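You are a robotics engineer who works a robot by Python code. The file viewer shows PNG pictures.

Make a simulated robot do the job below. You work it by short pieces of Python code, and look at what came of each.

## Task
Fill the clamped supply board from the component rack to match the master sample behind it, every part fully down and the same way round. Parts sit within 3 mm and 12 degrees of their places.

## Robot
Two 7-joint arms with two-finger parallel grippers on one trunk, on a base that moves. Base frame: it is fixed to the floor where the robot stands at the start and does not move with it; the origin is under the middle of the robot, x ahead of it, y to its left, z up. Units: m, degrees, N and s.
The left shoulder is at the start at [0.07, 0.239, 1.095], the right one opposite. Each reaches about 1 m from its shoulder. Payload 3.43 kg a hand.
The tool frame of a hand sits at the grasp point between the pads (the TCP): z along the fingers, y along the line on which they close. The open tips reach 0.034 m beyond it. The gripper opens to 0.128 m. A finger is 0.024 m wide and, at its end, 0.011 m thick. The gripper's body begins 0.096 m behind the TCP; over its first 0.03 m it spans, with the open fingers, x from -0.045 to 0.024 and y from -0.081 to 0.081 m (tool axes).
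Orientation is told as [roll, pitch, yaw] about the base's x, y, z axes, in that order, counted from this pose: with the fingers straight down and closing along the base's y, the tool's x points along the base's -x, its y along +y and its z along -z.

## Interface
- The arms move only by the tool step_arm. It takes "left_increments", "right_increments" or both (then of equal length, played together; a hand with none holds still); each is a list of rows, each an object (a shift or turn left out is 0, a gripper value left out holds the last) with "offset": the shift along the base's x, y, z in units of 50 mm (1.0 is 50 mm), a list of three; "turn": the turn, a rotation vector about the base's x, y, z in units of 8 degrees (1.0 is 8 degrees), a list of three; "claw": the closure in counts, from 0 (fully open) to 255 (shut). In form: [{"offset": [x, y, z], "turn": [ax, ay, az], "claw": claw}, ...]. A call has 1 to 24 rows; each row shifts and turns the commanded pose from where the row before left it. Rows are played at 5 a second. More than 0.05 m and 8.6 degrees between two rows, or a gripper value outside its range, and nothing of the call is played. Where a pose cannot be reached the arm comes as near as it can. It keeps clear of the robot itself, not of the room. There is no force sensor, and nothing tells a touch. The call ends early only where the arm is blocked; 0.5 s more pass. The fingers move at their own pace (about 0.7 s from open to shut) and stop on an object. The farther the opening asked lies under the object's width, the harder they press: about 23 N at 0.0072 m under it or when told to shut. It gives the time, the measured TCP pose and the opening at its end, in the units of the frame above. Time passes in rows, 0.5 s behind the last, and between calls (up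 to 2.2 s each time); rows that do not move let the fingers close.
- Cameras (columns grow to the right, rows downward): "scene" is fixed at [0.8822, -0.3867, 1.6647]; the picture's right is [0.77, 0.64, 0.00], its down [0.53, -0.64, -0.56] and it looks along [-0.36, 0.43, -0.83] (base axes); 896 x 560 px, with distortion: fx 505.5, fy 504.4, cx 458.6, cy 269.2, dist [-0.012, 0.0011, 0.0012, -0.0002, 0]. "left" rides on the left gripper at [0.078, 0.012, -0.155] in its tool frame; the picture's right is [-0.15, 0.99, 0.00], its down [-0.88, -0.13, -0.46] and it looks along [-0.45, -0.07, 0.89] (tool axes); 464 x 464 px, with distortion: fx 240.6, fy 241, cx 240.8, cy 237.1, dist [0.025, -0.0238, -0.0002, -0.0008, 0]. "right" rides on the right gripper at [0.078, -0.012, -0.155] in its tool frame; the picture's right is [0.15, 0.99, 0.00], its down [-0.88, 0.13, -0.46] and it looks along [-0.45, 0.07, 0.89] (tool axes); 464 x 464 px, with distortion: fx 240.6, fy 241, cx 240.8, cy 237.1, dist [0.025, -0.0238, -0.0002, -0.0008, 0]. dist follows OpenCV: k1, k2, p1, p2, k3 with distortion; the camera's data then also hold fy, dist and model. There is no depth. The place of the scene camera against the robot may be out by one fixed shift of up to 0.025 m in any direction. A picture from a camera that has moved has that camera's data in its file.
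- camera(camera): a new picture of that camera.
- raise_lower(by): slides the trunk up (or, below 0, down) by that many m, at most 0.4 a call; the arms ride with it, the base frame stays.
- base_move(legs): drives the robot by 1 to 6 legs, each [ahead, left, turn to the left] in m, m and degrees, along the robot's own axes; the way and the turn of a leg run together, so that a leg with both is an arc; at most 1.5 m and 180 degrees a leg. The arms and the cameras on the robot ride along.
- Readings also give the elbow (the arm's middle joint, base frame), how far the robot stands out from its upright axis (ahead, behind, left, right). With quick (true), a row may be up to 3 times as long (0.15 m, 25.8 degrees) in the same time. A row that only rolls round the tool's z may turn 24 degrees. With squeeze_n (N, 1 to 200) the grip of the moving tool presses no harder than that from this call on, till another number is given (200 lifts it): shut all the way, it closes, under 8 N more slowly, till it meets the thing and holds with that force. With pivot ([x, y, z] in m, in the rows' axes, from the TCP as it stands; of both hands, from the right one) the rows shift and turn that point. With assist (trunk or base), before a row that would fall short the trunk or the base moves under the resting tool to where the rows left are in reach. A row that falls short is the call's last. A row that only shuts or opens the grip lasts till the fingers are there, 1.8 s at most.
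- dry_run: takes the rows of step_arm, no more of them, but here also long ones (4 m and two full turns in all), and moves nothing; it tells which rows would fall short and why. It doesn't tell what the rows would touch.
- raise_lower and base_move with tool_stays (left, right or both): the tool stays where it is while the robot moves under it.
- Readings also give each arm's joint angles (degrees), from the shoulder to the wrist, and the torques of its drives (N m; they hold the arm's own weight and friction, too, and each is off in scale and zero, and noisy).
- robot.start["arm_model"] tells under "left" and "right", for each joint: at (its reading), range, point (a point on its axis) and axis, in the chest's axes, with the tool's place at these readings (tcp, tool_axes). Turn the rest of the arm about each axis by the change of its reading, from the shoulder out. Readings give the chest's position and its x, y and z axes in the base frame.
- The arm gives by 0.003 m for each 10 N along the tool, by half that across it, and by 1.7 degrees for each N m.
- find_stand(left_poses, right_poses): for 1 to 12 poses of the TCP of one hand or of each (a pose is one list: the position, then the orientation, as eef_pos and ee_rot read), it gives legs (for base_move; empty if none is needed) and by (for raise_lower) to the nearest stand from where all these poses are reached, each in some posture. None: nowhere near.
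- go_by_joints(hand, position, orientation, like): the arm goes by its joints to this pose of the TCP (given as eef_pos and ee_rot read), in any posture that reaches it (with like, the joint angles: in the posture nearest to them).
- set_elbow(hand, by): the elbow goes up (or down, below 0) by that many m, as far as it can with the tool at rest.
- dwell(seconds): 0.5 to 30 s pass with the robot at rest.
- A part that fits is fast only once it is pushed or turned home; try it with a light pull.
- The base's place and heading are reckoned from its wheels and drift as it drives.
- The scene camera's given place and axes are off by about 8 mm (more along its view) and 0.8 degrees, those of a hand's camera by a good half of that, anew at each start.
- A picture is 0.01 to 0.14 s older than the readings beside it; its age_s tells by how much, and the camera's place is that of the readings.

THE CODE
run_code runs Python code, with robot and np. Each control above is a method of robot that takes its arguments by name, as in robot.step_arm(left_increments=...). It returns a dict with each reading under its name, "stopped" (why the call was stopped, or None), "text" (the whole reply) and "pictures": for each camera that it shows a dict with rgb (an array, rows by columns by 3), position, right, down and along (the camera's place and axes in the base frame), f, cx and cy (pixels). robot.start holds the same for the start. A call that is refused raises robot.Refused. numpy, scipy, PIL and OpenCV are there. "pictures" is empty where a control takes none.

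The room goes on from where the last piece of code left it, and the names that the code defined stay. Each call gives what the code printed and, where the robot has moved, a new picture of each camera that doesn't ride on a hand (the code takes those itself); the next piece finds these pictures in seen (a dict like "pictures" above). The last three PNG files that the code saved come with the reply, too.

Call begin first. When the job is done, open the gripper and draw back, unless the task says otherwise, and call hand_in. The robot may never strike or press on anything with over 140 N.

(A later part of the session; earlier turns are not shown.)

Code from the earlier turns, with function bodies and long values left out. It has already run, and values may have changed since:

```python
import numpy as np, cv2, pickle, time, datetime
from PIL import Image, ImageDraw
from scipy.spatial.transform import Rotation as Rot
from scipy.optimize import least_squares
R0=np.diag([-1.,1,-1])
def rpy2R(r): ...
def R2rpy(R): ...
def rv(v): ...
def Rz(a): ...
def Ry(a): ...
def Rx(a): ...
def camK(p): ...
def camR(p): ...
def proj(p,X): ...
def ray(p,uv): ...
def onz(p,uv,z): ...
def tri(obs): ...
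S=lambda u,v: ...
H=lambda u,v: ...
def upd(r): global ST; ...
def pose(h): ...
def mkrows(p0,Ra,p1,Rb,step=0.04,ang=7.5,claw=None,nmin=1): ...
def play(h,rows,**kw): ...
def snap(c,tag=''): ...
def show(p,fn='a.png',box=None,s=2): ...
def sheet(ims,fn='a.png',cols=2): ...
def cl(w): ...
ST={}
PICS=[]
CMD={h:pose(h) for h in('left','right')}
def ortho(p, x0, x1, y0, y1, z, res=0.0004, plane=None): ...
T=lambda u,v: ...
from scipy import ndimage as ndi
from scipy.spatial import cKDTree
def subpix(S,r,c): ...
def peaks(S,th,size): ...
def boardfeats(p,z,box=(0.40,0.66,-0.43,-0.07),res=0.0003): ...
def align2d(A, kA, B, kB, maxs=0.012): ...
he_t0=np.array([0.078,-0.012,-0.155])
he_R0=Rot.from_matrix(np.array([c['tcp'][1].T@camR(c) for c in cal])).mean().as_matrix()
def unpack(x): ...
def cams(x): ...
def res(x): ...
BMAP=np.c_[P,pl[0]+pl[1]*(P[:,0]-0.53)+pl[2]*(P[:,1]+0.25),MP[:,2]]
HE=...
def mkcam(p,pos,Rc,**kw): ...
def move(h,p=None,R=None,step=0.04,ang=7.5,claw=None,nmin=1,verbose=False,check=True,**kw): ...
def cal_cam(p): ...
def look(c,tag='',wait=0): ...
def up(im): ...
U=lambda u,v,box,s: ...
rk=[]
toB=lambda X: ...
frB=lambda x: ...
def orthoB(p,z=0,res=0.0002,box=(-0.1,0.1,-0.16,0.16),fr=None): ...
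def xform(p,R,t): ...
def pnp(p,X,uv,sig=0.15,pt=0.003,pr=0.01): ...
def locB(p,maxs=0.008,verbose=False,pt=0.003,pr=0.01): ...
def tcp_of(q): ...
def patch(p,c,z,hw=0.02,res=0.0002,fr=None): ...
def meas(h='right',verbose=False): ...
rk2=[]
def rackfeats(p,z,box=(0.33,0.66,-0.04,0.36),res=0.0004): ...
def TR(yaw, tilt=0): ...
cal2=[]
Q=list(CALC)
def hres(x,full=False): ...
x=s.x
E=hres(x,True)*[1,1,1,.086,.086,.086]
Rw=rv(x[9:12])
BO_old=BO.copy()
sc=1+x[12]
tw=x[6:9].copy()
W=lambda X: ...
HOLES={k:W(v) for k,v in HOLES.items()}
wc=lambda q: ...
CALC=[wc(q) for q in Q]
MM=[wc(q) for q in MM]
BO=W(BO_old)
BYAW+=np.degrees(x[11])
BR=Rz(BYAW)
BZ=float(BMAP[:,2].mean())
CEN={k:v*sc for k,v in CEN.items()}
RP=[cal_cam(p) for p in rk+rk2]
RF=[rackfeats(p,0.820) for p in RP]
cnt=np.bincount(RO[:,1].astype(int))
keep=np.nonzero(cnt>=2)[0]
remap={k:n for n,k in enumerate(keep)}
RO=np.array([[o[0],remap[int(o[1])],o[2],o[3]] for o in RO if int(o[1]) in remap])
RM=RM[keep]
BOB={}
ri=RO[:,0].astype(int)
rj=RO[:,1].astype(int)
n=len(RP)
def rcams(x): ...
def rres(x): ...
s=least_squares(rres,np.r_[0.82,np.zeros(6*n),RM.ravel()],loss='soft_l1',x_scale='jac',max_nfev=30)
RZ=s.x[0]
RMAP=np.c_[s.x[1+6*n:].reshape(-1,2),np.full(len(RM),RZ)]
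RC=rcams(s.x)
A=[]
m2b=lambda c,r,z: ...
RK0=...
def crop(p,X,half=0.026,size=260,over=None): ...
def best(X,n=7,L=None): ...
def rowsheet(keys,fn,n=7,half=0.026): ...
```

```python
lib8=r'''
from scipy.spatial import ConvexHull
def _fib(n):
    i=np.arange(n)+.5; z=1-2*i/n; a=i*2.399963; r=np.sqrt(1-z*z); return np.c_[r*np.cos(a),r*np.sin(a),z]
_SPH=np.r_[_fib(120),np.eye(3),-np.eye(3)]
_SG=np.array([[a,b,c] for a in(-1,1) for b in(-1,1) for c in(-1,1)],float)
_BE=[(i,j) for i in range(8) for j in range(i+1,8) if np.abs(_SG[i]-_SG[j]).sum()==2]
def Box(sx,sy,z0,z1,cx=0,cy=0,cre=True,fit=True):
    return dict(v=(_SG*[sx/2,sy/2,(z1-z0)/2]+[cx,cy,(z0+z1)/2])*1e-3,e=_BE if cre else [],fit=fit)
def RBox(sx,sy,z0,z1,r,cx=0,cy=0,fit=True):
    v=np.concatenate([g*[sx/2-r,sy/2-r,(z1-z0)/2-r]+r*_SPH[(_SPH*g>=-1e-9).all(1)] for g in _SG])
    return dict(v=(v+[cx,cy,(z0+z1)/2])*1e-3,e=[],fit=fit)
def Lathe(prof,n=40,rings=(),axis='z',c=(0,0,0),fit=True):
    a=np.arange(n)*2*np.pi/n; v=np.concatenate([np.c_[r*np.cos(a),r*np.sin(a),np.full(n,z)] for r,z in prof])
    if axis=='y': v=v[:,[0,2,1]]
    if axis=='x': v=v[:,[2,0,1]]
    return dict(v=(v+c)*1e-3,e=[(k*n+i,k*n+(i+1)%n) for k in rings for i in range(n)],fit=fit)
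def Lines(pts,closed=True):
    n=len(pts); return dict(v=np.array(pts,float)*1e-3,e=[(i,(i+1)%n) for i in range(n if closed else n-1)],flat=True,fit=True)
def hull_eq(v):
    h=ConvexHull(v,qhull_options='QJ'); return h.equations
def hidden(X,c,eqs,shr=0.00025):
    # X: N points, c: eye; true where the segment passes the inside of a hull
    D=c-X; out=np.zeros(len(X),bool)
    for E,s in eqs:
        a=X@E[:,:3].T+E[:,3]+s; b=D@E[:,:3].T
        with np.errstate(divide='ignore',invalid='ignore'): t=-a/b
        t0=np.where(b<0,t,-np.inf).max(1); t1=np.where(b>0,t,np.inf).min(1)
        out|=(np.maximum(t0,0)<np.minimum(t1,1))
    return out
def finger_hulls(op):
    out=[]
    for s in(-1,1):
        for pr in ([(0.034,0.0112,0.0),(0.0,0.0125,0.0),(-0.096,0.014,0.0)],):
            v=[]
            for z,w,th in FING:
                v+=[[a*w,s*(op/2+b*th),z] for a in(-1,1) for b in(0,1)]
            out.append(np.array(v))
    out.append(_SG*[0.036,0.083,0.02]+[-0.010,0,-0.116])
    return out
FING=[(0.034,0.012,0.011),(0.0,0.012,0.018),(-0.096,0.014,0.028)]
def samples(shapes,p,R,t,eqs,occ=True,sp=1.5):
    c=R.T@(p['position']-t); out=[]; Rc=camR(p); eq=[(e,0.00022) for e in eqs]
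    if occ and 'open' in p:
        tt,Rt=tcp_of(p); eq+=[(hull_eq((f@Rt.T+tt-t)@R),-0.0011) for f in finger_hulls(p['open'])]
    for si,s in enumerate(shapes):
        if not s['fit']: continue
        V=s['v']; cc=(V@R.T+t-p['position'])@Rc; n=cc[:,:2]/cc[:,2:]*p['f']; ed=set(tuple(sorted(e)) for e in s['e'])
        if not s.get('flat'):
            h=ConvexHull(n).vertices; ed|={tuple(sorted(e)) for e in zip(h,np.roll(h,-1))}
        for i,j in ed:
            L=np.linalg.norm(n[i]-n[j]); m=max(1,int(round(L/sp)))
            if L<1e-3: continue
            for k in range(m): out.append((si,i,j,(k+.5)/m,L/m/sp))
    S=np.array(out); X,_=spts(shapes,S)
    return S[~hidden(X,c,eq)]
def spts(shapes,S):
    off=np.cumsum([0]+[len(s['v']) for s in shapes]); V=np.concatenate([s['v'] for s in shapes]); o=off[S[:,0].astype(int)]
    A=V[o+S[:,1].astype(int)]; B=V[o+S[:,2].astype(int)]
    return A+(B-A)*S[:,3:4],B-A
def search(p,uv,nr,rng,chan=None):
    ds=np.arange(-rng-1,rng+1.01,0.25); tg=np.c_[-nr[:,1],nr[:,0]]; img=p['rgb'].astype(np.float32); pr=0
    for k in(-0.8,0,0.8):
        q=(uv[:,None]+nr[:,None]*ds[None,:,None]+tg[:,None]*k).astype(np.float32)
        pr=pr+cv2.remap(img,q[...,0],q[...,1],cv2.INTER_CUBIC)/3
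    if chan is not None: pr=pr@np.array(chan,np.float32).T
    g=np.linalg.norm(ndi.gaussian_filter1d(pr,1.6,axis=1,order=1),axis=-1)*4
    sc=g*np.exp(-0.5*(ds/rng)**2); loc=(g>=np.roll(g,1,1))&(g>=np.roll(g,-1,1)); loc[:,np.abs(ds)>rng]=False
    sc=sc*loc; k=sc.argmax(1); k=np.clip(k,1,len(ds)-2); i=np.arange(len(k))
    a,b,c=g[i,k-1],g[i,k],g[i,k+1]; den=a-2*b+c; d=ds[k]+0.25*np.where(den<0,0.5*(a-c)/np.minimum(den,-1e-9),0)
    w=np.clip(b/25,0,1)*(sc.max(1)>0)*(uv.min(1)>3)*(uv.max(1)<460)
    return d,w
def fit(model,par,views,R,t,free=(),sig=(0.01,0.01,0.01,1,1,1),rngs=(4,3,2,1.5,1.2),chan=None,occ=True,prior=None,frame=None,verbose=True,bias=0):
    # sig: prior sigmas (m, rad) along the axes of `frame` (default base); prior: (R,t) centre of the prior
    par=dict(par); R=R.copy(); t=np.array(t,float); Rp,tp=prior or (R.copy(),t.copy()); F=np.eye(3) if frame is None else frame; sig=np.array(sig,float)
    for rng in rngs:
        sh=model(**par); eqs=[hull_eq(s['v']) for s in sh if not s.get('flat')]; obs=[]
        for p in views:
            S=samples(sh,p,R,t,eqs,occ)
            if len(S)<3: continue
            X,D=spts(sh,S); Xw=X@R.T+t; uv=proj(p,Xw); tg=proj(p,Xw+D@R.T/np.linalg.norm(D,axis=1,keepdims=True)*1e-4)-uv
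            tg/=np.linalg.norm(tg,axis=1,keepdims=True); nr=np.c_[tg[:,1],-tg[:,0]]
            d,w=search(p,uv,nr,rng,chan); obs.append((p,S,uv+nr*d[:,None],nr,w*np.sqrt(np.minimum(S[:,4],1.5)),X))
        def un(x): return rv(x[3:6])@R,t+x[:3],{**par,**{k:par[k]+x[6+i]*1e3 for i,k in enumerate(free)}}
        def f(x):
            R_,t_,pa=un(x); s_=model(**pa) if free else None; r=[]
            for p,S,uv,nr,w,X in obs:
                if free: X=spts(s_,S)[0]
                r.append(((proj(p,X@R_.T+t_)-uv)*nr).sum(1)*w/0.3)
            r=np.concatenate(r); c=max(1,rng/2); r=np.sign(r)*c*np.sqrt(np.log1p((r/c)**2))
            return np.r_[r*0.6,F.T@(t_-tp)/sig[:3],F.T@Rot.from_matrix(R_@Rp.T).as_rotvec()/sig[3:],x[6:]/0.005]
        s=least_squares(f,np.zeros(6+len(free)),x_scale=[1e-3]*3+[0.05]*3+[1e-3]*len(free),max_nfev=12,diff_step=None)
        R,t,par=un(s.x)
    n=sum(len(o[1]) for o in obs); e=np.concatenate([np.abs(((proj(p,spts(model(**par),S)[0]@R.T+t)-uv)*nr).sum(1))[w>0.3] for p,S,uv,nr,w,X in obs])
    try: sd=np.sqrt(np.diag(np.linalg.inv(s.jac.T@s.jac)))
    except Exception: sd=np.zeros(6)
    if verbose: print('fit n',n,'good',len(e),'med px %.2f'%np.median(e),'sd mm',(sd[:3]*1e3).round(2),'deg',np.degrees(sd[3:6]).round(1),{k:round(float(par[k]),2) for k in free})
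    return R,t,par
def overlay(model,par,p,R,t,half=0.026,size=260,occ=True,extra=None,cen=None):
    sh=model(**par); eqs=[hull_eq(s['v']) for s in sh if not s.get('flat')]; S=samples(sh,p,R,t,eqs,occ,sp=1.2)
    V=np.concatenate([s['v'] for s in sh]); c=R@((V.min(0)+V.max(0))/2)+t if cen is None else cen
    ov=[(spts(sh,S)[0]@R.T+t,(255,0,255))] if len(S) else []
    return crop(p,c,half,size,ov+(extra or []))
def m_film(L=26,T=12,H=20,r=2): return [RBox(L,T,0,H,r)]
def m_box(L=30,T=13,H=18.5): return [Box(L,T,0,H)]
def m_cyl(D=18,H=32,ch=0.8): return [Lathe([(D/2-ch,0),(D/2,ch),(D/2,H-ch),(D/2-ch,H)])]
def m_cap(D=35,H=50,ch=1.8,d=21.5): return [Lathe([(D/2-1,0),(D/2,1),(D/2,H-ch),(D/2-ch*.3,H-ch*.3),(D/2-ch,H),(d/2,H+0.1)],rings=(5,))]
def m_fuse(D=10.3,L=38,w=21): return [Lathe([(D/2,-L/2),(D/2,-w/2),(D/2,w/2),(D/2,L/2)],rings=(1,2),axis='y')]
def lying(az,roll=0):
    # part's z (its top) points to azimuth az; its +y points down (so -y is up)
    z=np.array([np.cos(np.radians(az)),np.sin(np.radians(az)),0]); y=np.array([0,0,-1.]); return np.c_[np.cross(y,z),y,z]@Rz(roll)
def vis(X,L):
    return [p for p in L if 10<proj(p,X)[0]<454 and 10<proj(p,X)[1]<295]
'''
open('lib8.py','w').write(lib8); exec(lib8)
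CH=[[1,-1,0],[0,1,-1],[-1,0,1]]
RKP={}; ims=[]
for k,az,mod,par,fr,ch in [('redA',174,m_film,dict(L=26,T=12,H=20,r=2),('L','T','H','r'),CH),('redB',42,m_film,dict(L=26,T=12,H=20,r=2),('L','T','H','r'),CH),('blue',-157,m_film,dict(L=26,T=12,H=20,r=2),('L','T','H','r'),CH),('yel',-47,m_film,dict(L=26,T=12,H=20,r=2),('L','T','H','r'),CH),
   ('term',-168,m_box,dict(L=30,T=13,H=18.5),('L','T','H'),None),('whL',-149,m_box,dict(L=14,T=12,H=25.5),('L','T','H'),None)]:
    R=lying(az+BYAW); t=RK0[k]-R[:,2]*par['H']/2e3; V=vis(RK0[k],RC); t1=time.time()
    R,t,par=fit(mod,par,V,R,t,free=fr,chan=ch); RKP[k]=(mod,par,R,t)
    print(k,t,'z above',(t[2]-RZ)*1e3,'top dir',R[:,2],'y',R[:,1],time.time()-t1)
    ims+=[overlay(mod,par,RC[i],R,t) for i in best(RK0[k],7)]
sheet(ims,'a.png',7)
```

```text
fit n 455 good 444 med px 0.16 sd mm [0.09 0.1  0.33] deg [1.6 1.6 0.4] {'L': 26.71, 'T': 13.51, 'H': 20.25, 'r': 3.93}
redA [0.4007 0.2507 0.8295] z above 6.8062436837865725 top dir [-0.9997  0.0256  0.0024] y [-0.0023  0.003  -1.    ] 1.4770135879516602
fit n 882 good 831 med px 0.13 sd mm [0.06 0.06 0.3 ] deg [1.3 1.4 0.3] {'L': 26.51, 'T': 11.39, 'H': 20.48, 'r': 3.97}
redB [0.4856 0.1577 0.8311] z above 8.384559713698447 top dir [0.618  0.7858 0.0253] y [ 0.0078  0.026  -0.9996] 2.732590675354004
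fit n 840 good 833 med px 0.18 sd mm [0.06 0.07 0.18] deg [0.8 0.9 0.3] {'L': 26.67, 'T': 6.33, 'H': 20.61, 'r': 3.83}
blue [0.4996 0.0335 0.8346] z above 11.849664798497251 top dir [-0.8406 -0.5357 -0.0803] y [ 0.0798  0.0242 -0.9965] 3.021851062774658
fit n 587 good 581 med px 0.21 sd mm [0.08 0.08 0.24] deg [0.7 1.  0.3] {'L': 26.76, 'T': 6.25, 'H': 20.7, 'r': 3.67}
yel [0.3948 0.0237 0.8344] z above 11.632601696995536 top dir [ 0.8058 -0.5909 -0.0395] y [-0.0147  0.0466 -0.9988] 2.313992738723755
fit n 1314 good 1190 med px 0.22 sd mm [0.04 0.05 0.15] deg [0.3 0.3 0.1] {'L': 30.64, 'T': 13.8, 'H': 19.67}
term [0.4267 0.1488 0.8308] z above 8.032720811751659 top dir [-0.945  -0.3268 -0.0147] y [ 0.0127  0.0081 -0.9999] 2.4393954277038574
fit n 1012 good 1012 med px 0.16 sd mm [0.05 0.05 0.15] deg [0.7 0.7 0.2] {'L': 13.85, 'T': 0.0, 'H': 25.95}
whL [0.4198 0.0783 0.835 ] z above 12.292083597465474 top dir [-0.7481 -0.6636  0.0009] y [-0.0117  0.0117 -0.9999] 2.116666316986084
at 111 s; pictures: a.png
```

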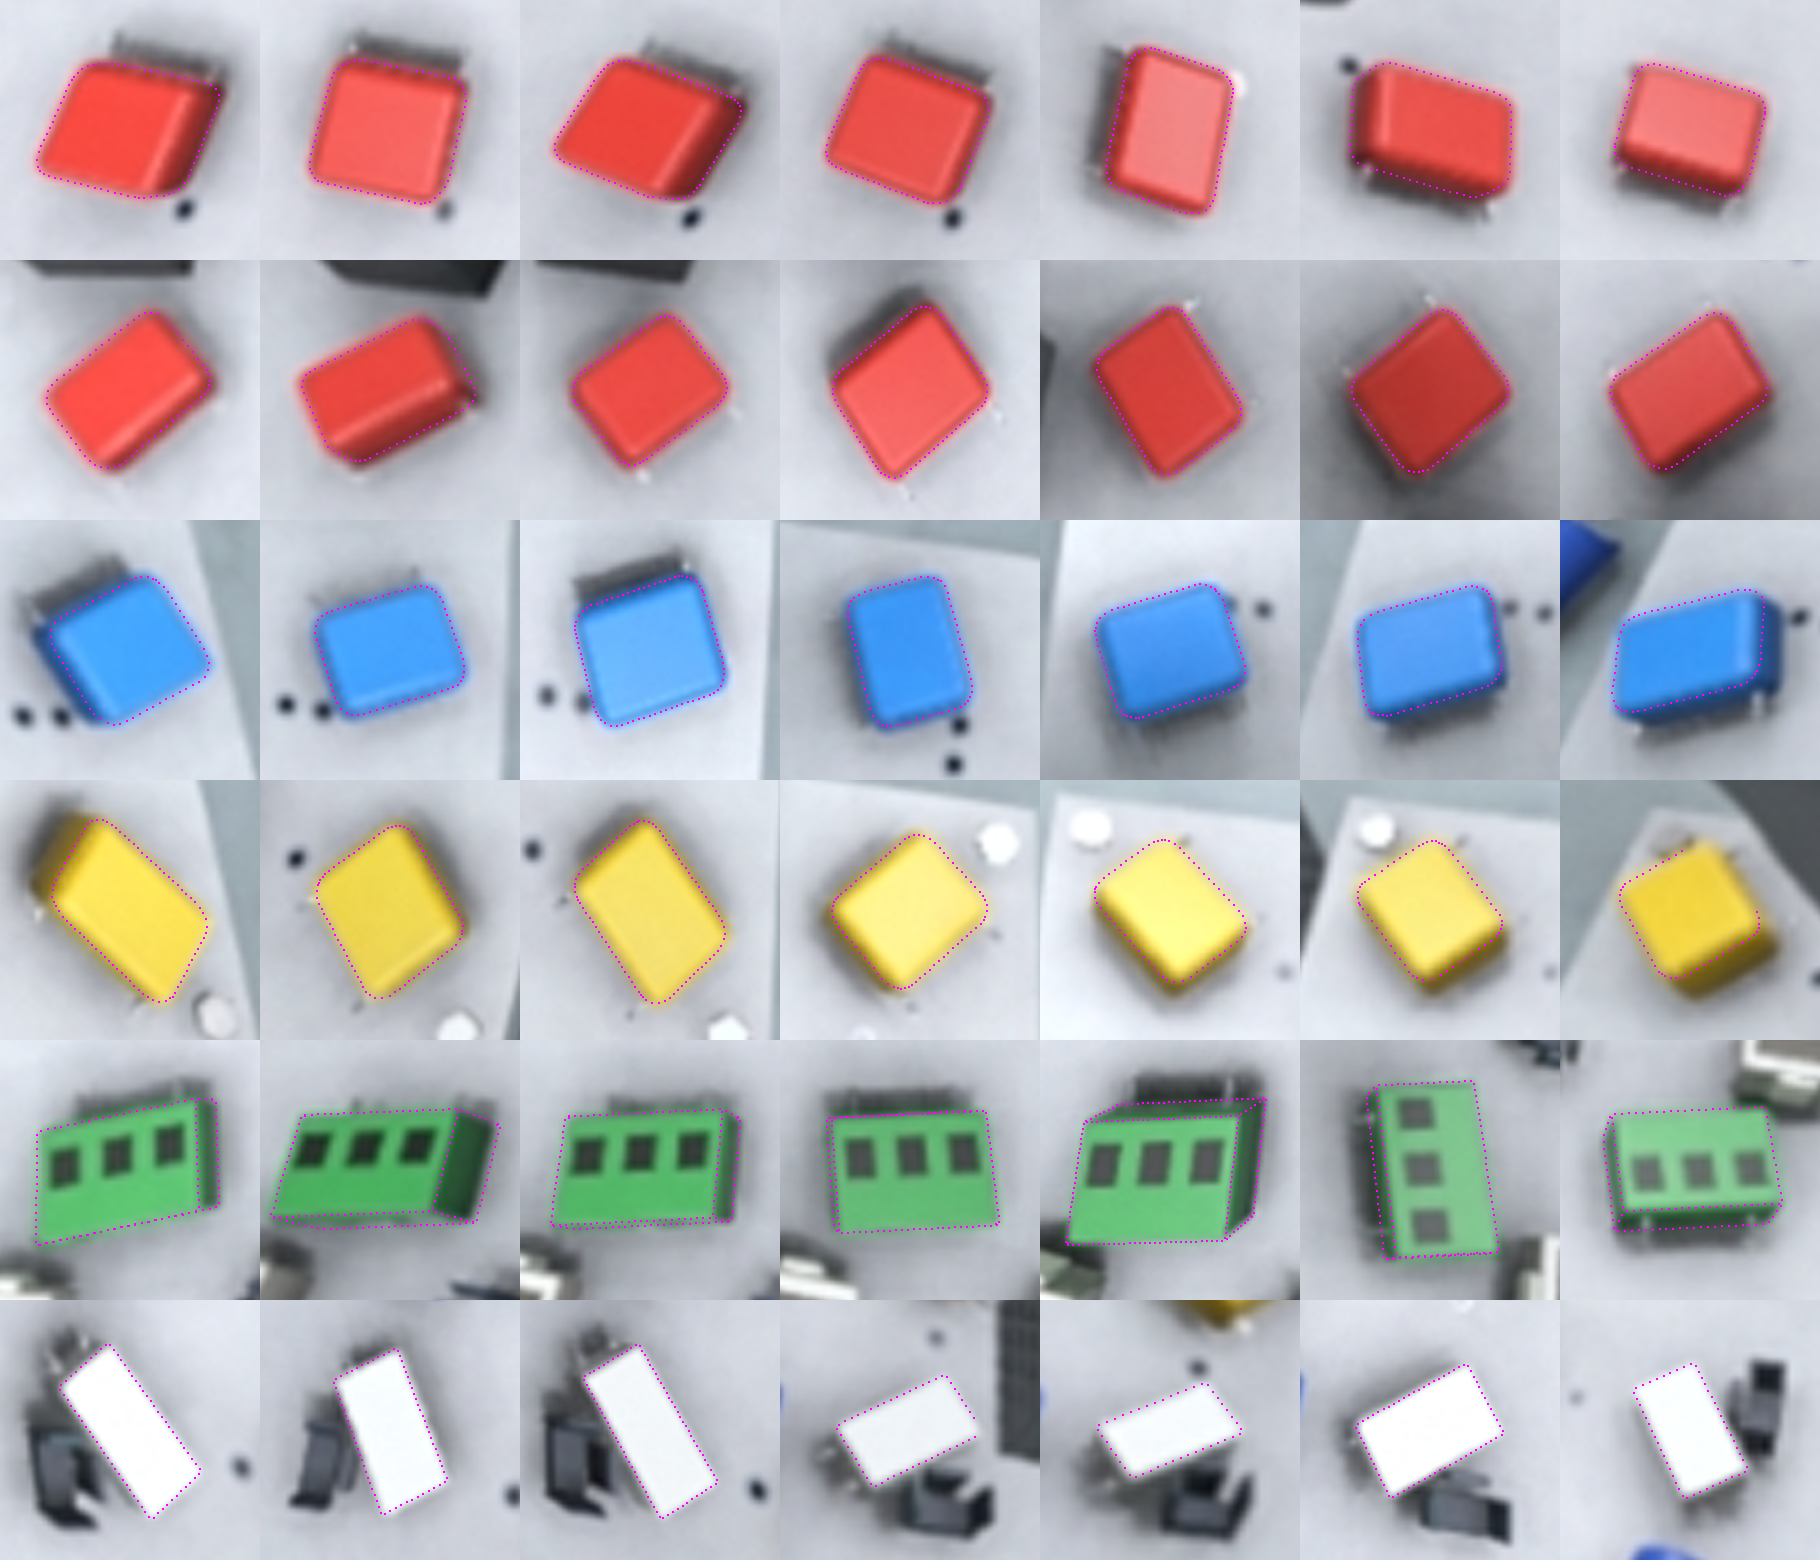

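```python
fp=[]
for w in(0.128,0.06,0.026,0.0):
    move('right',claw=cl(w),nmin=5); p=look('right','fing'); fp.append(p); print(cl(w),ST['right_opening'])
ims=[]
for p in fp:
    t,R=tcp_of(p); op=p['open']
    for s in(1,-1):
        E=[]
        for a,b in [((-.012,0,.034),(.012,0,.034)),((.012,0,.034),(.012,0,0)),((-.012,0,.034),(-.012,0,0)),((.012,0,.034),(.012,.011,.034)),((.012,.011,.034),(.012,.011,0))]:
            for k in np.linspace(0,1,15):
                v=np.array(a)*(1-k)+np.array(b)*k; E.append(R@[v[0],s*(op/2+v[1]),v[2]]+t)
        ims.append(crop(p,R@[0,s*op/2,0.025]+t,0.028,450,[(E,(255,0,255))]))
sheet(ims,'a.png',4)
```

```text
0 0.1281
135 0.0605
203 0.0265
255 0.0002
at 117 s; pictures: scene, a.png
```

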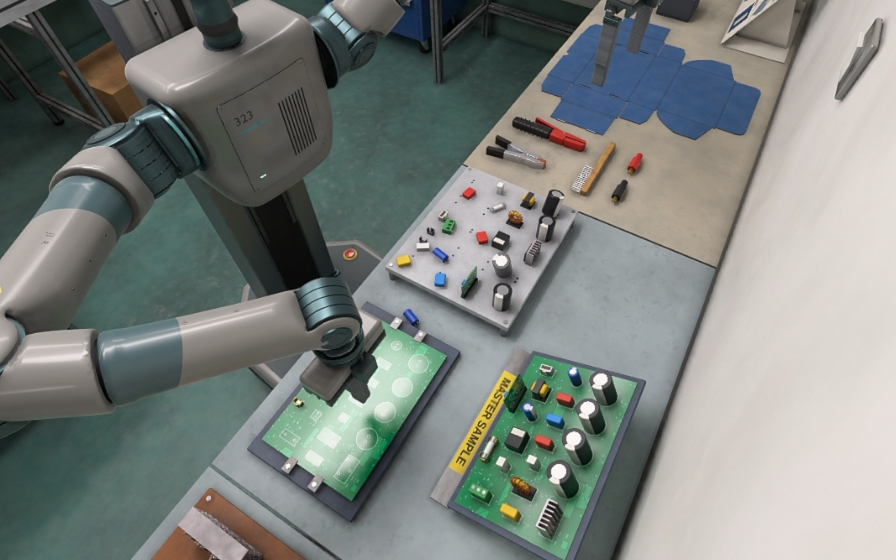

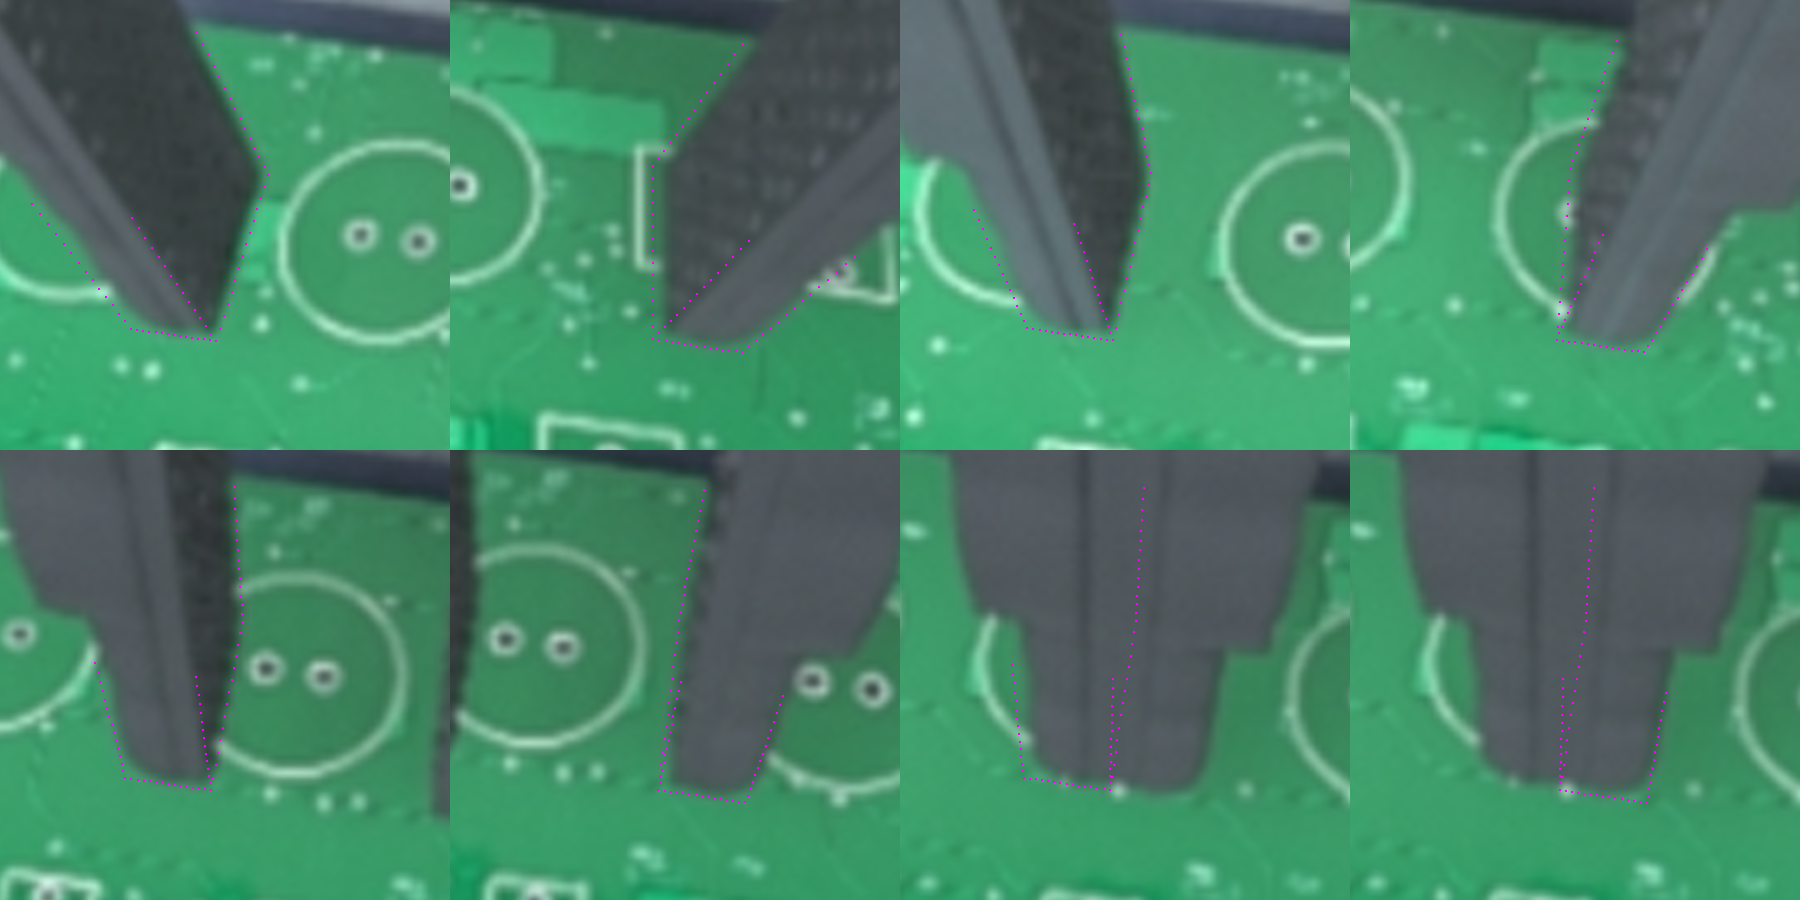

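```python
lib9=r'''
FOFF=np.array([0,-0.0006,0.034])
def finger_hulls(op):
    out=[]
    for s in(-1,1):
        for pr in ([(0.034,0.012,0.0105),(-0.012,0.012,0.011)],[(-0.011,0.012,0.017),(-0.096,0.013,0.026)]):
            out.append(np.array([[a*w,s*(op/2+b*th)+FOFF[1],z] for z,w,th in pr for a in(-1,1) for b in(0,1)]))
    out.append(_SG*[0.036,0.083,0.02]+[-0.010,0,-0.116])
    return out
def loc(p,board=True,rack=True,verbose=False):
    """camera pose from rack holes and board features, with the readings as prior"""
    X=[];UV=[];q=p; nb=nr=0
    if board:
        try:
            q=locB(p,maxs=0.005); f=boardfeats(q,BZ); d,j=cKDTree(BMAP[:,[0,1,3]]).query(f[:,[0,1,4]]); m=d<0.0006
            if m.sum()>=8 and np.linalg.norm(q['position']-p['position'])<0.006: X.append(BMAP[j[m],:3]); UV.append(f[m,2:4]); nb=int(m.sum())
            else: q=p
        except Exception as e: q=p
    if rack:
        f=rackfeats(q,RZ)
        if len(f):
            A=f[:,:2]; dd=(RMAP[None,:,:2]-A[:,None]).reshape(-1,2); dd=dd[np.abs(dd).max(1)<0.0035]
            if len(dd):
                nb_=cKDTree(dd).query_ball_point(dd,0.0012); A=A+dd[max(nb_,key=len)].mean(0)
                d,j=cKDTree(RMAP[:,:2]).query(A); m=d<0.0013; X.append(RMAP[j[m]]); UV.append(f[m,2:4]); nr=int(m.sum())
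    if nb+nr==0:
        q=dict(p); q['nfeat']=(0,0); q['rms']=0; return q
    X=np.concatenate(X); UV=np.concatenate(UV); t,R=p['tcp']
    mk=lambda x:cal_cam({**p,'tcp':(t+x[:3],rv(x[3:])@R)})
    s=least_squares(lambda x:np.r_[(proj(mk(x),X)-UV).ravel()/0.14,x[:3]/0.0007,x[3:]/0.0014],np.zeros(6),loss='soft_l1',x_scale=[1e-3]*3+[3e-3]*3)
    q=mk(s.x); q['tcp']=p['tcp']; q['nfeat']=(nb,nr); q['rms']=float(np.sqrt(((proj(q,X)-UV)**2).sum(1).mean()))
    if verbose: print('loc',q['nfeat'],'rms %.2f'%q['rms'],(s.x[:3]*1e3).round(2))
    return q
def meas(h='right',**kw):
    global LQ
    q=loc(look(h,'meas'),**kw); t,R=tcp_of(q); LQ=q; PICS[q['id']]['loc']=q; return q,t,R
def rerr(Ra,Rb): return np.degrees(Rot.from_matrix(Ra@Rb.T).as_rotvec())
def servo(t_goal,R_goal,h='right',tol=(0.0003,0.0003,0.0006),atol=0.5,n=6,verbose=True,**kw):
    for i in range(n+1):
        q,t,R=meas(h,**kw); e=t_goal-t; ea=rerr(R_goal,R)
        if ((np.abs(e)<tol).all() and np.abs(ea).max()<atol) or i==n: break
        if np.linalg.norm(e)>0.012: raise RuntimeError('servo error too big %s'%e)
        g=1 if np.linalg.norm(e)>0.0015 else 0.75
        move(h,CMD[h][0]+e*g,rv(np.radians(ea)*(np.abs(ea).max()>atol*0.6))@CMD[h][1],check=False)
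    if verbose: print('servo',i,'err mm',(e*1e3).round(2),'deg',ea.round(2),q['nfeat'],round(q['rms'],2))
    return q,t,R
def tip2tcp(tip,R): return np.asarray(tip)-R@FOFF
def TR(yaw,tilt=0): return Rz(yaw)@Ry(tilt)@R0
def rel(d,h='right',**kw): return move(h,CMD[h][0]+np.asarray(d,float),**kw)
def grip(w,h='right',n=1,**kw):
    r=upd(robot.step_arm(**{h+'_increments':[{'claw':cl(w)}]*n},**kw)); return ST[h+'_opening']
def m_conn(L=22,T=11.5,H=14): return [Box(L,T,0,H),Box(8,2,6,H,0,-T/2-1,fit=False),Lines([(a*(L/2-2),b*(T/2-2),H+.1) for a,b in((1,1),(1,-1),(-1,-1),(-1,1))])]
def m_relay(L=26,T=31,H=20,a=11.5,b=3.5,c=14.5): return [Box(L,T,0,H),Lines([(a,b,H+.1),(a,c,H+.1),(-a,c,H+.1),(-a,b,H+.1)])]
def m_trafo(L=25,T=27,B=4,C=12,H=24,W=17,BL=24,BH=20): return [Box(L,T,0,B),Box(C,T,B,H),RBox(BL,W,B+3,BH,3)]
def m_tor(L=33,T=20,B=3,D=32,W=13,zc=18): return [Box(L,T,0,B),Lathe([(D/2-W*.5,-W/2),(D/2-W*.15,-W*.35),(D/2,0),(D/2-W*.15,W*.35),(D/2-W*.5,W/2)],axis='y',c=(0,0,zc))]
def m_sink(T=40,H=35.5,x0=-5,x1=10,tx=5,tw=28,th=22): return [Box(x1-x0,T,0,H,(x0+x1)/2),Box(tx,tw,2,th,x0-tx/2)]
'''
open('lib9.py','w').write(lib9); exec(lib9)
PAR={}; ims=[]
for k,mod,par,fr in [('conn',m_conn,dict(L=22,T=11.5,H=14),('L','T','H')),('relay',m_relay,dict(L=26,T=31,H=20,a=11.5,b=3.5,c=14.5),('L','T','H','a','b','c')),('trafo',m_trafo,dict(L=25,T=27,B=4,C=12,H=24,W=17,BL=24,BH=20),('L','T','C','H','W','BL','BH')),
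     ('tor',m_tor,dict(L=33,T=20,B=3,D=32,W=13,zc=18),('L','T','D','W','zc')),('sink',m_sink,dict(T=40,H=35.5,x0=-5,x1=10,tx=5,tw=28,th=22),('T','H','x0','x1','tx','tw','th')),('cap3',m_cap,dict(D=35,H=50,ch=1.8,d=21.5),('D','H','d')),('el2',m_cyl,dict(D=18,H=32,ch=.8),('D','H'))]:
    t=frB(CEN[k]); R,t2,par=fit(mod,par,[{kk:v for kk,v in m.items() if kk!='x'} for m in vis(t,MM)],BR,t,free=fr,sig=(1e-4,1e-4,1e-4,1e-3,1e-3,1e-3),rngs=(3,2,1.5,1.2)); PAR[k]=(mod,par)
    ims+=[overlay(mod,par,m,R,t2,half=0.033) for m in MM]
sheet(ims,'a.png',6)
```

```text
fit n 495 good 473 med px 0.21 sd mm [0.05 0.05 0.1 ] deg [0.1 0.1 0.1] {'L': 21.61, 'T': 11.03, 'H': 14.25}
fit n 848 good 828 med px 0.20 sd mm [0.04 0.05 0.09] deg [0.1 0.1 0.1] {'L': 26.54, 'T': 29.98, 'H': 19.77, 'a': 11.37, 'b': 4.4, 'c': 14.8}
fit n 855 good 803 med px 0.23 sd mm [0.04 0.05 0.09] deg [0.1 0.1 0.1] {'L': 25.18, 'T': 27.45, 'C': 12.74, 'H': 25.46, 'W': 18.63, 'BL': 26.38, 'BH': 21.49}
fit n 636 good 595 med px 0.25 sd mm [0.05 0.05 0.09] deg [0.1 0.1 0.1] {'L': 33.21, 'T': 19.64, 'D': 33.51, 'W': 10.74, 'zc': 20.51}
fit n 672 good 565 med px 0.22 sd mm [0.1  0.07 0.1 ] deg [0.1 0.1 0.1] {'T': 40.99, 'H': 35.97, 'x0': -5.24, 'x1': 10.18, 'tx': 4.94, 'tw': 31.1, 'th': 24.02}
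fit n 365 good 355 med px 0.19 sd mm [0.06 0.06 0.1 ] deg [0.1 0.1 0.1] {'D': 34.44, 'H': 50.48, 'd': 21.83}
fit n 327 good 316 med px 0.18 sd mm [0.05 0.06 0.09] deg [0.1 0.1 0.1] {'D': 17.46, 'H': 33.29}
at 117 s; pictures: a.png
```

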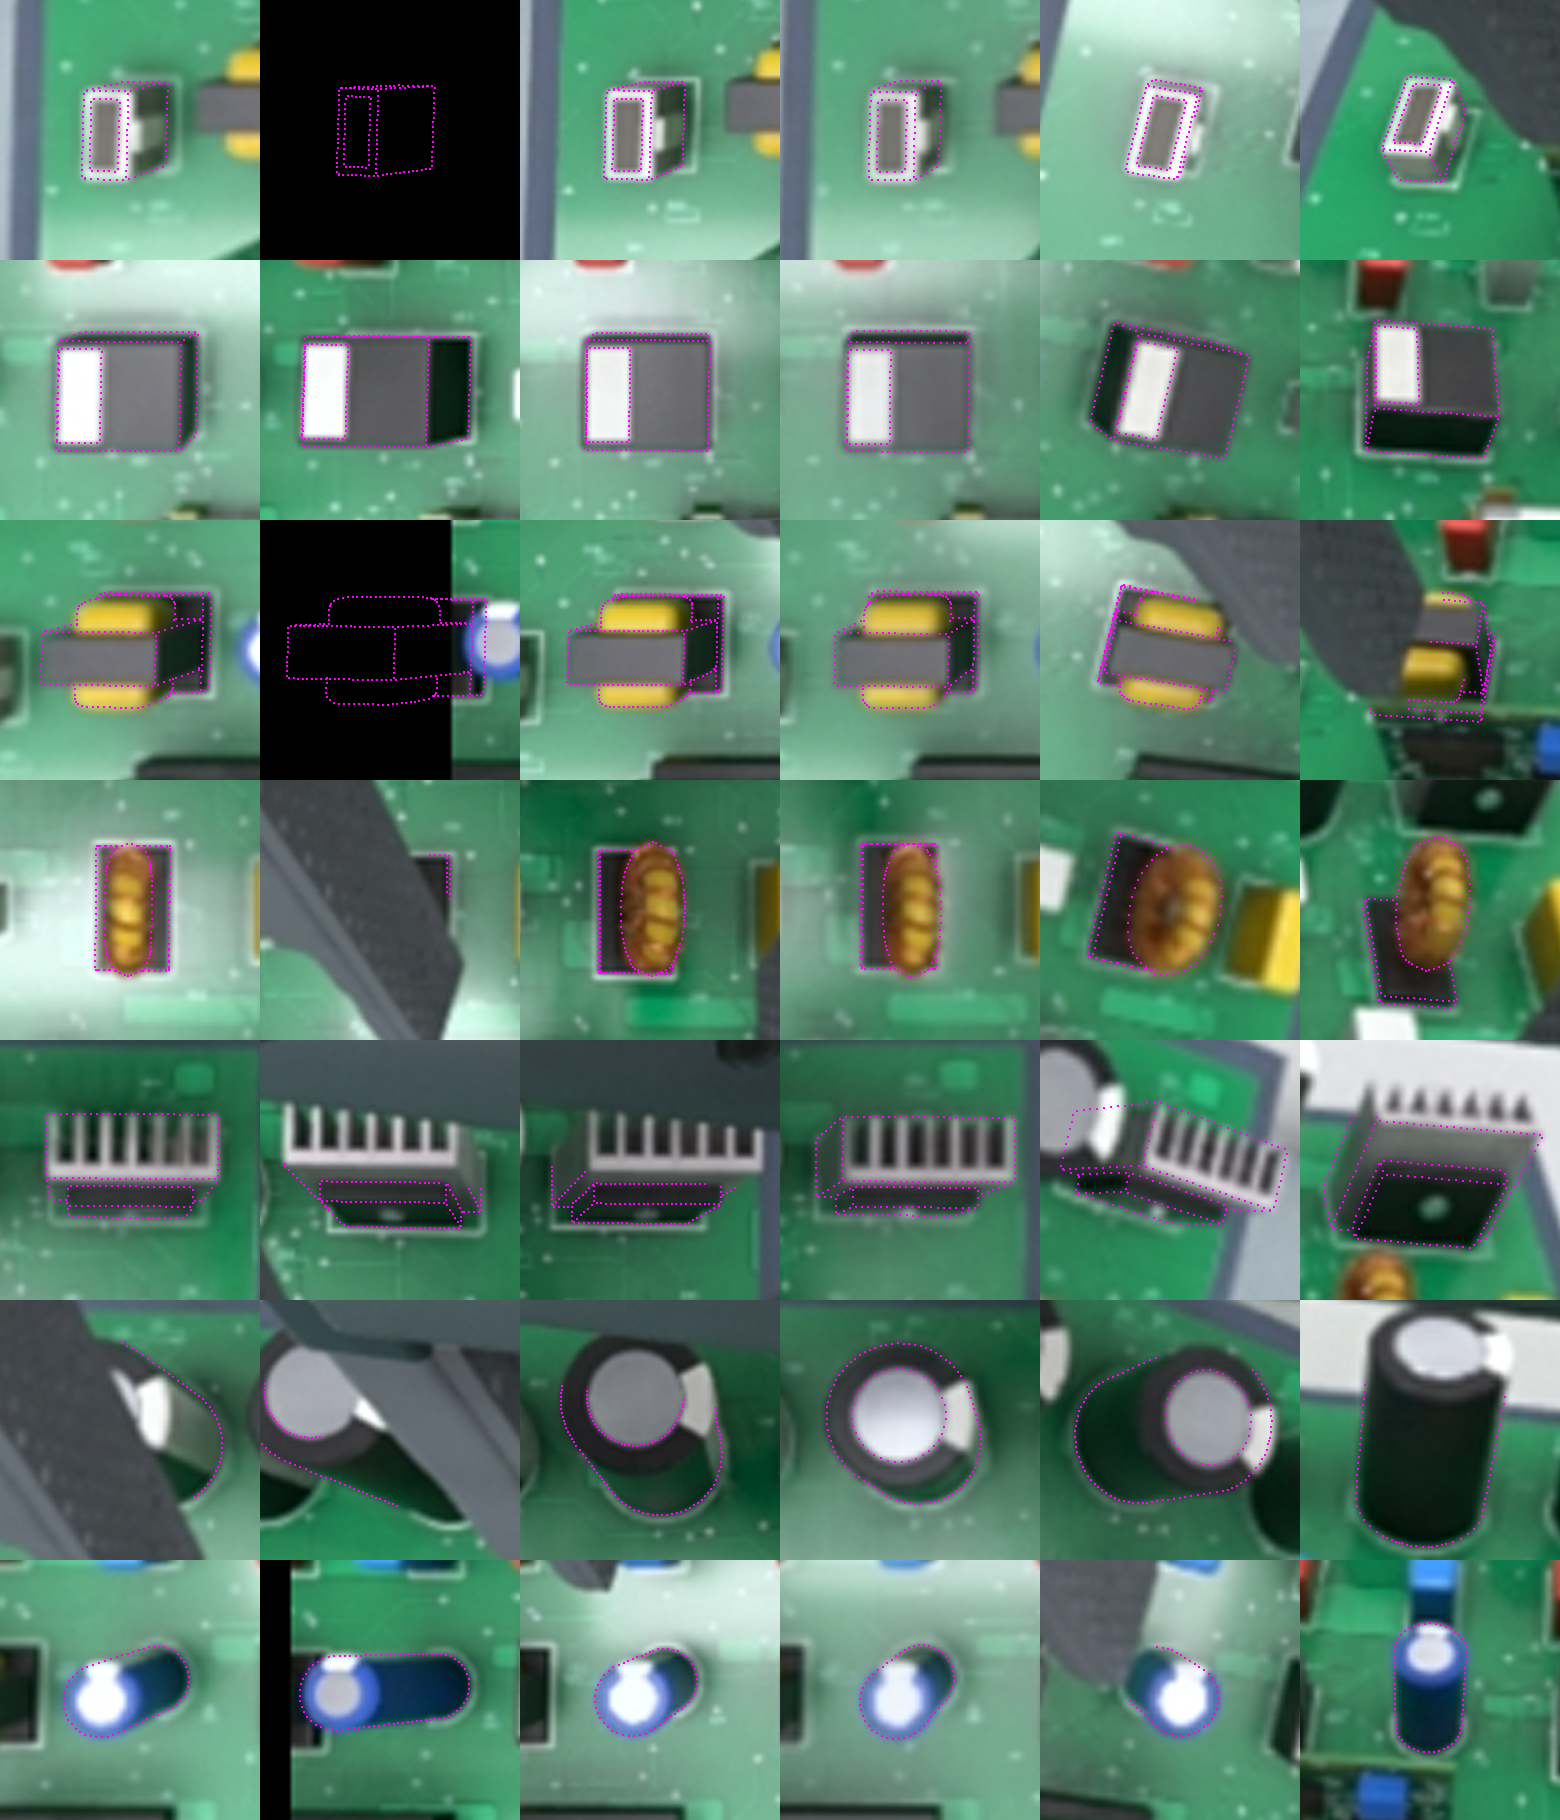

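```python
PAR['film']=(m_film,dict(L=26.5,T=13,H=20.2,r=3.3)); PAR['term']=(m_box,dict(L=30.3,T=13.9,H=19.3)); PAR['wh']=(m_box,dict(L=13.9,T=12,H=25.9))
PAR['cap']=PAR['cap3']; PAR['el']=(m_cyl,dict(D=17.6,H=32.3,ch=0.8)); PAR['fuse']=(m_fuse,dict(D=10.3,L=38,w=21))
h0=RZ-BZ; ims=[]
for k,m,xy,yaw in [('conn','conn',(-82,414.8),90),('whS','wh',(-11,546.7),90),('relay','relay',(59.6,414.8),180),('tor','tor',(59.6,480.7),0),('trafo','trafo',(59.6,546.7),0),('sink','sink',(130.5,414.8),0),('capB','cap',(130.5,480.7),0),('capD','cap',(130.5,283),0)]:
    mod,par=PAR[m]; t=frB([xy[0]/1e3,xy[1]/1e3,h0]); R=BR@Rz(yaw)
    R,t,par=fit(mod,par,vis(t,RC),R,t,sig=(.003,.003,.003,.05,.05,.05),rngs=(3,2,1.5,1.2)); RKP[k]=(mod,par,R,t)
    print(k,(toB(t)*1e3-[0,0,h0*1e3]).round(2),rerr(R,BR@Rz(yaw)).round(1))
    RK0[k]=t+[0,0,0.01]
    ims+=([overlay(mod,par,RC[i],R,t,half=0.033) for i in best(t,7)]+[Image.new('RGB',(260,260))]*7)[:7]
sheet(ims[:28],'a.png',7); sheet(ims[28:],'b.png',7)
```

```text
fit n 1009 good 916 med px 0.21 sd mm [0.1  0.08 0.11] deg [0.4 0.4 0.3] {}
conn [-82.3  414.82   0.05] [ 0.3 -2.1 -1.7]
fit n 694 good 616 med px 0.20 sd mm [0.08 0.11 0.14] deg [0.2 0.2 0.4] {}
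whS [-10.22 546.88  -0.3 ] [ 1.3 -1.6  0. ]
fit n 2190 good 1966 med px 0.21 sd mm [0.05 0.06 0.07] deg [0.2 0.2 0.1] {}
relay [ 59.61 415.44   0.46] [0.7 0.2 0. ]
fit n 1653 good 1551 med px 0.27 sd mm [0.05 0.04 0.1 ] deg [0.1 0.2 0.1] {}
tor [ 59.59 480.52   0.15] [0.4 0.2 0.1]
fit n 1610 good 1542 med px 0.30 sd mm [0.06 0.07 0.11] deg [0.2 0.2 0.2] {}
trafo [ 60.01 546.27  -0.3 ] [-0.7  0.  -0.6]
fit n 1898 good 1485 med px 0.22 sd mm [0.06 0.06 0.11] deg [0.1 0.1 0.1] {}
sink [131.33 414.51  -0.21] [-0.1  1.  -0.2]
fit n 1030 good 1008 med px 0.23 sd mm [0.08 0.08 0.1 ] deg [0.1 0.1 2. ] {}
capB [130.73 480.27  -0.22] [-0.3  0.6 -1.1]
fit n 760 good 748 med px 0.23 sd mm [0.11 0.08 0.14] deg [0.1 0.1 2.3] {}
capD [129.69 283.17   0.97] [ 0.1  0.1 -0.2]
at 117 s; pictures: a.png, b.png
```

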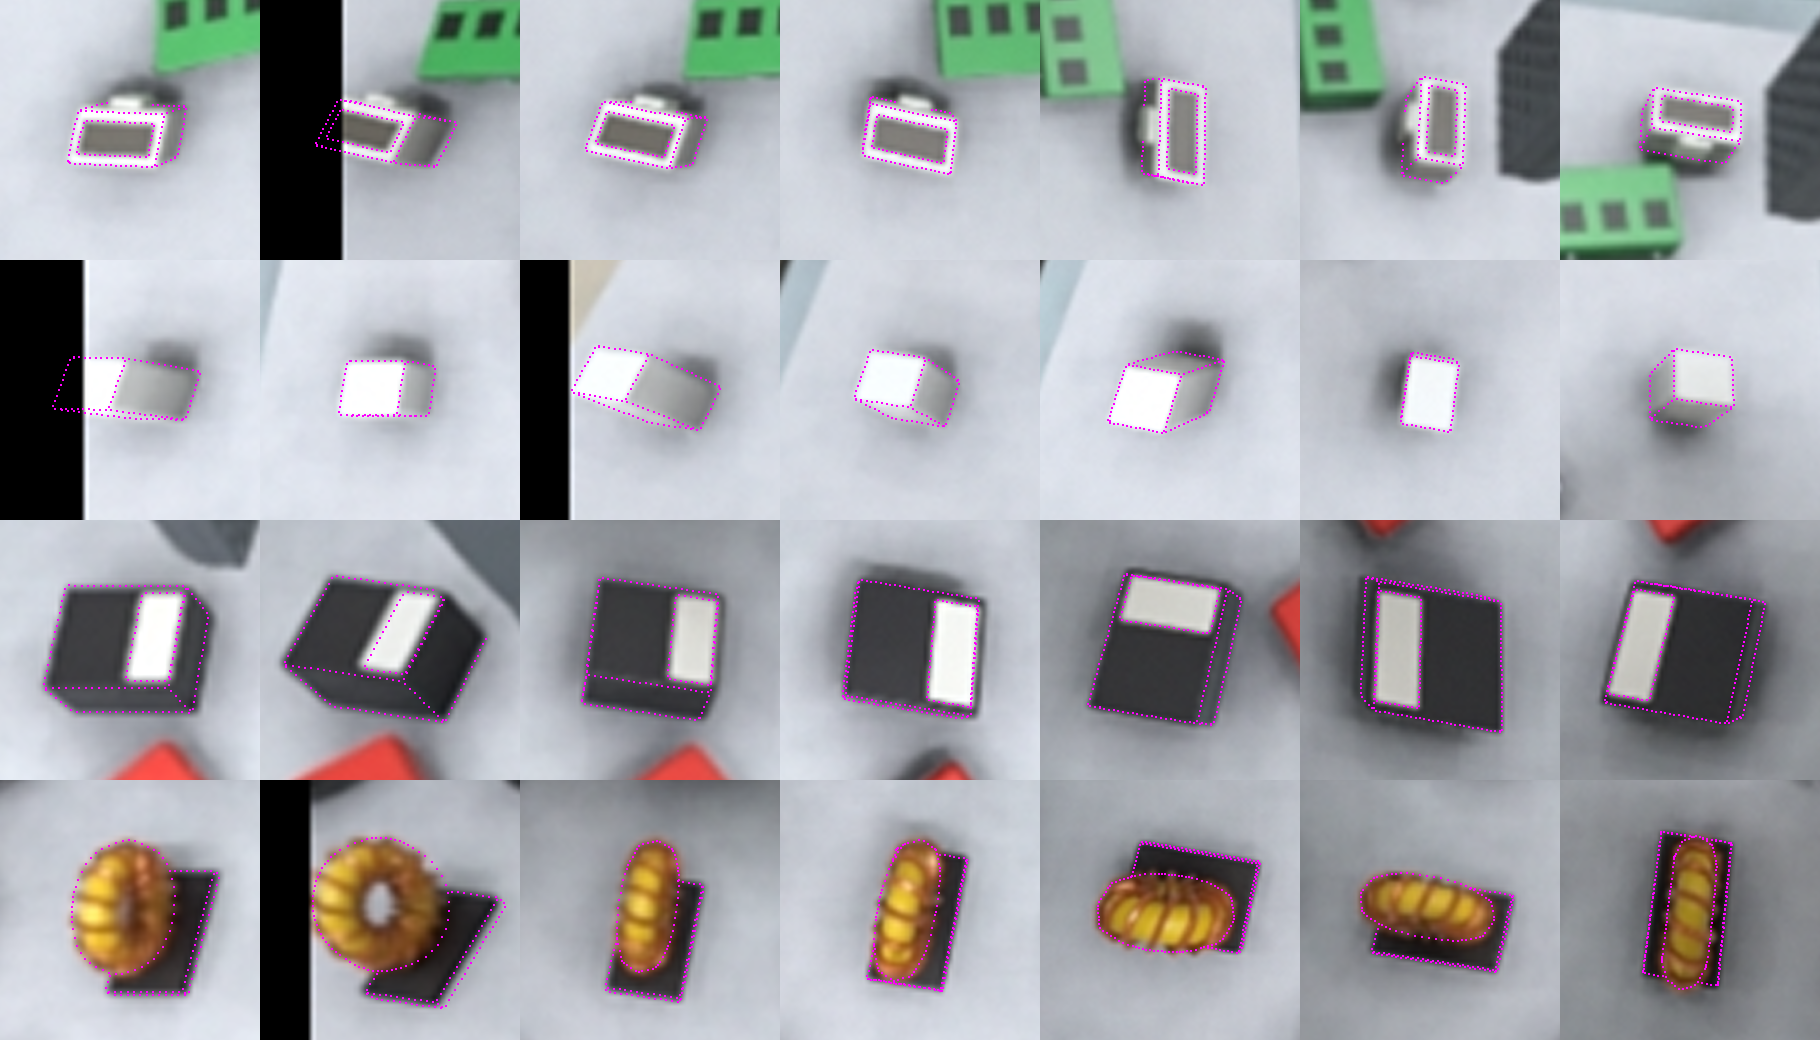

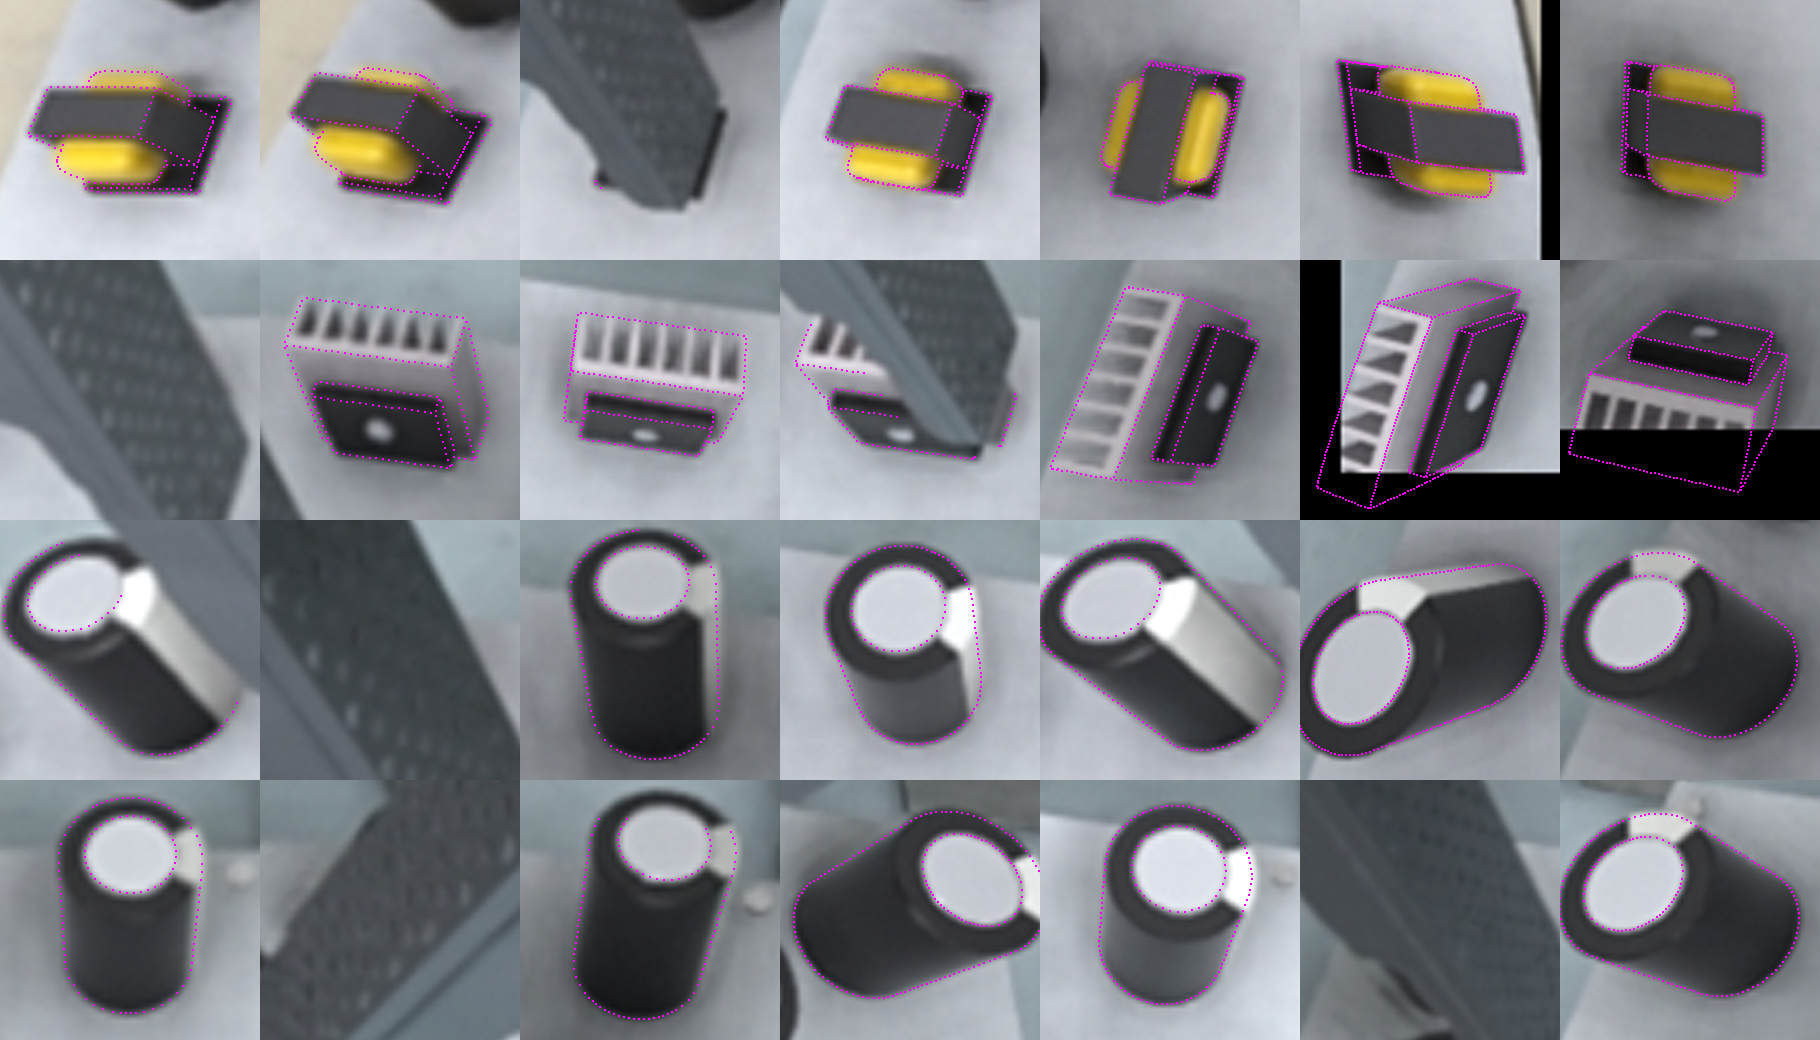

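```python
SAFE=0.945
def goto(t,R,h='right',claw=None,safe=None):
    """rise, travel, and stop above t at the safe height"""
    safe=safe or SAFE; p0,Ra=CMD[h]
    if p0[2]<safe-0.003: move(h,[p0[0],p0[1],safe])
    move(h,[t[0],t[1],max(safe,t[2])],R,claw=claw,ang=8)
mod,par,Rp,tp=RKP['conn']; Rp=BR@Rz(90); tp=np.r_[tp[:2],RZ]
Rg=TR(BYAW); tip=tp+BR@[-0.003,0,0.003]; tg=tip2tcp(tip,Rg)
goto(tg,Rg,claw=cl(0.031))
move('right',tg+[0,0,0.025])
q,t,R=servo(tg+[0,0,0.020],Rg,tol=(.0006,.0006,.001))
a=overlay(mod,par,q,Rp,tp,0.04,450)
rel([0,0,-0.016],step=0.008)
q,t,R=servo(tg,Rg,tol=(.0006,.0004,.0006))
b=overlay(mod,par,q,Rp,tp,0.04,450); sheet([a,b],'a.png'); show(q,'b.png')
```

```text
servo 3 err mm [ 0.47  0.59 -0.67] deg [-0.18  0.14 -0.  ] (0, 8) 0.05
servo 5 err mm [ 0.16 -0.29 -0.31] deg [-0.26  0.02  0.07] (0, 6) 0.06
at 127 s; pictures: scene, a.png, b.png
```

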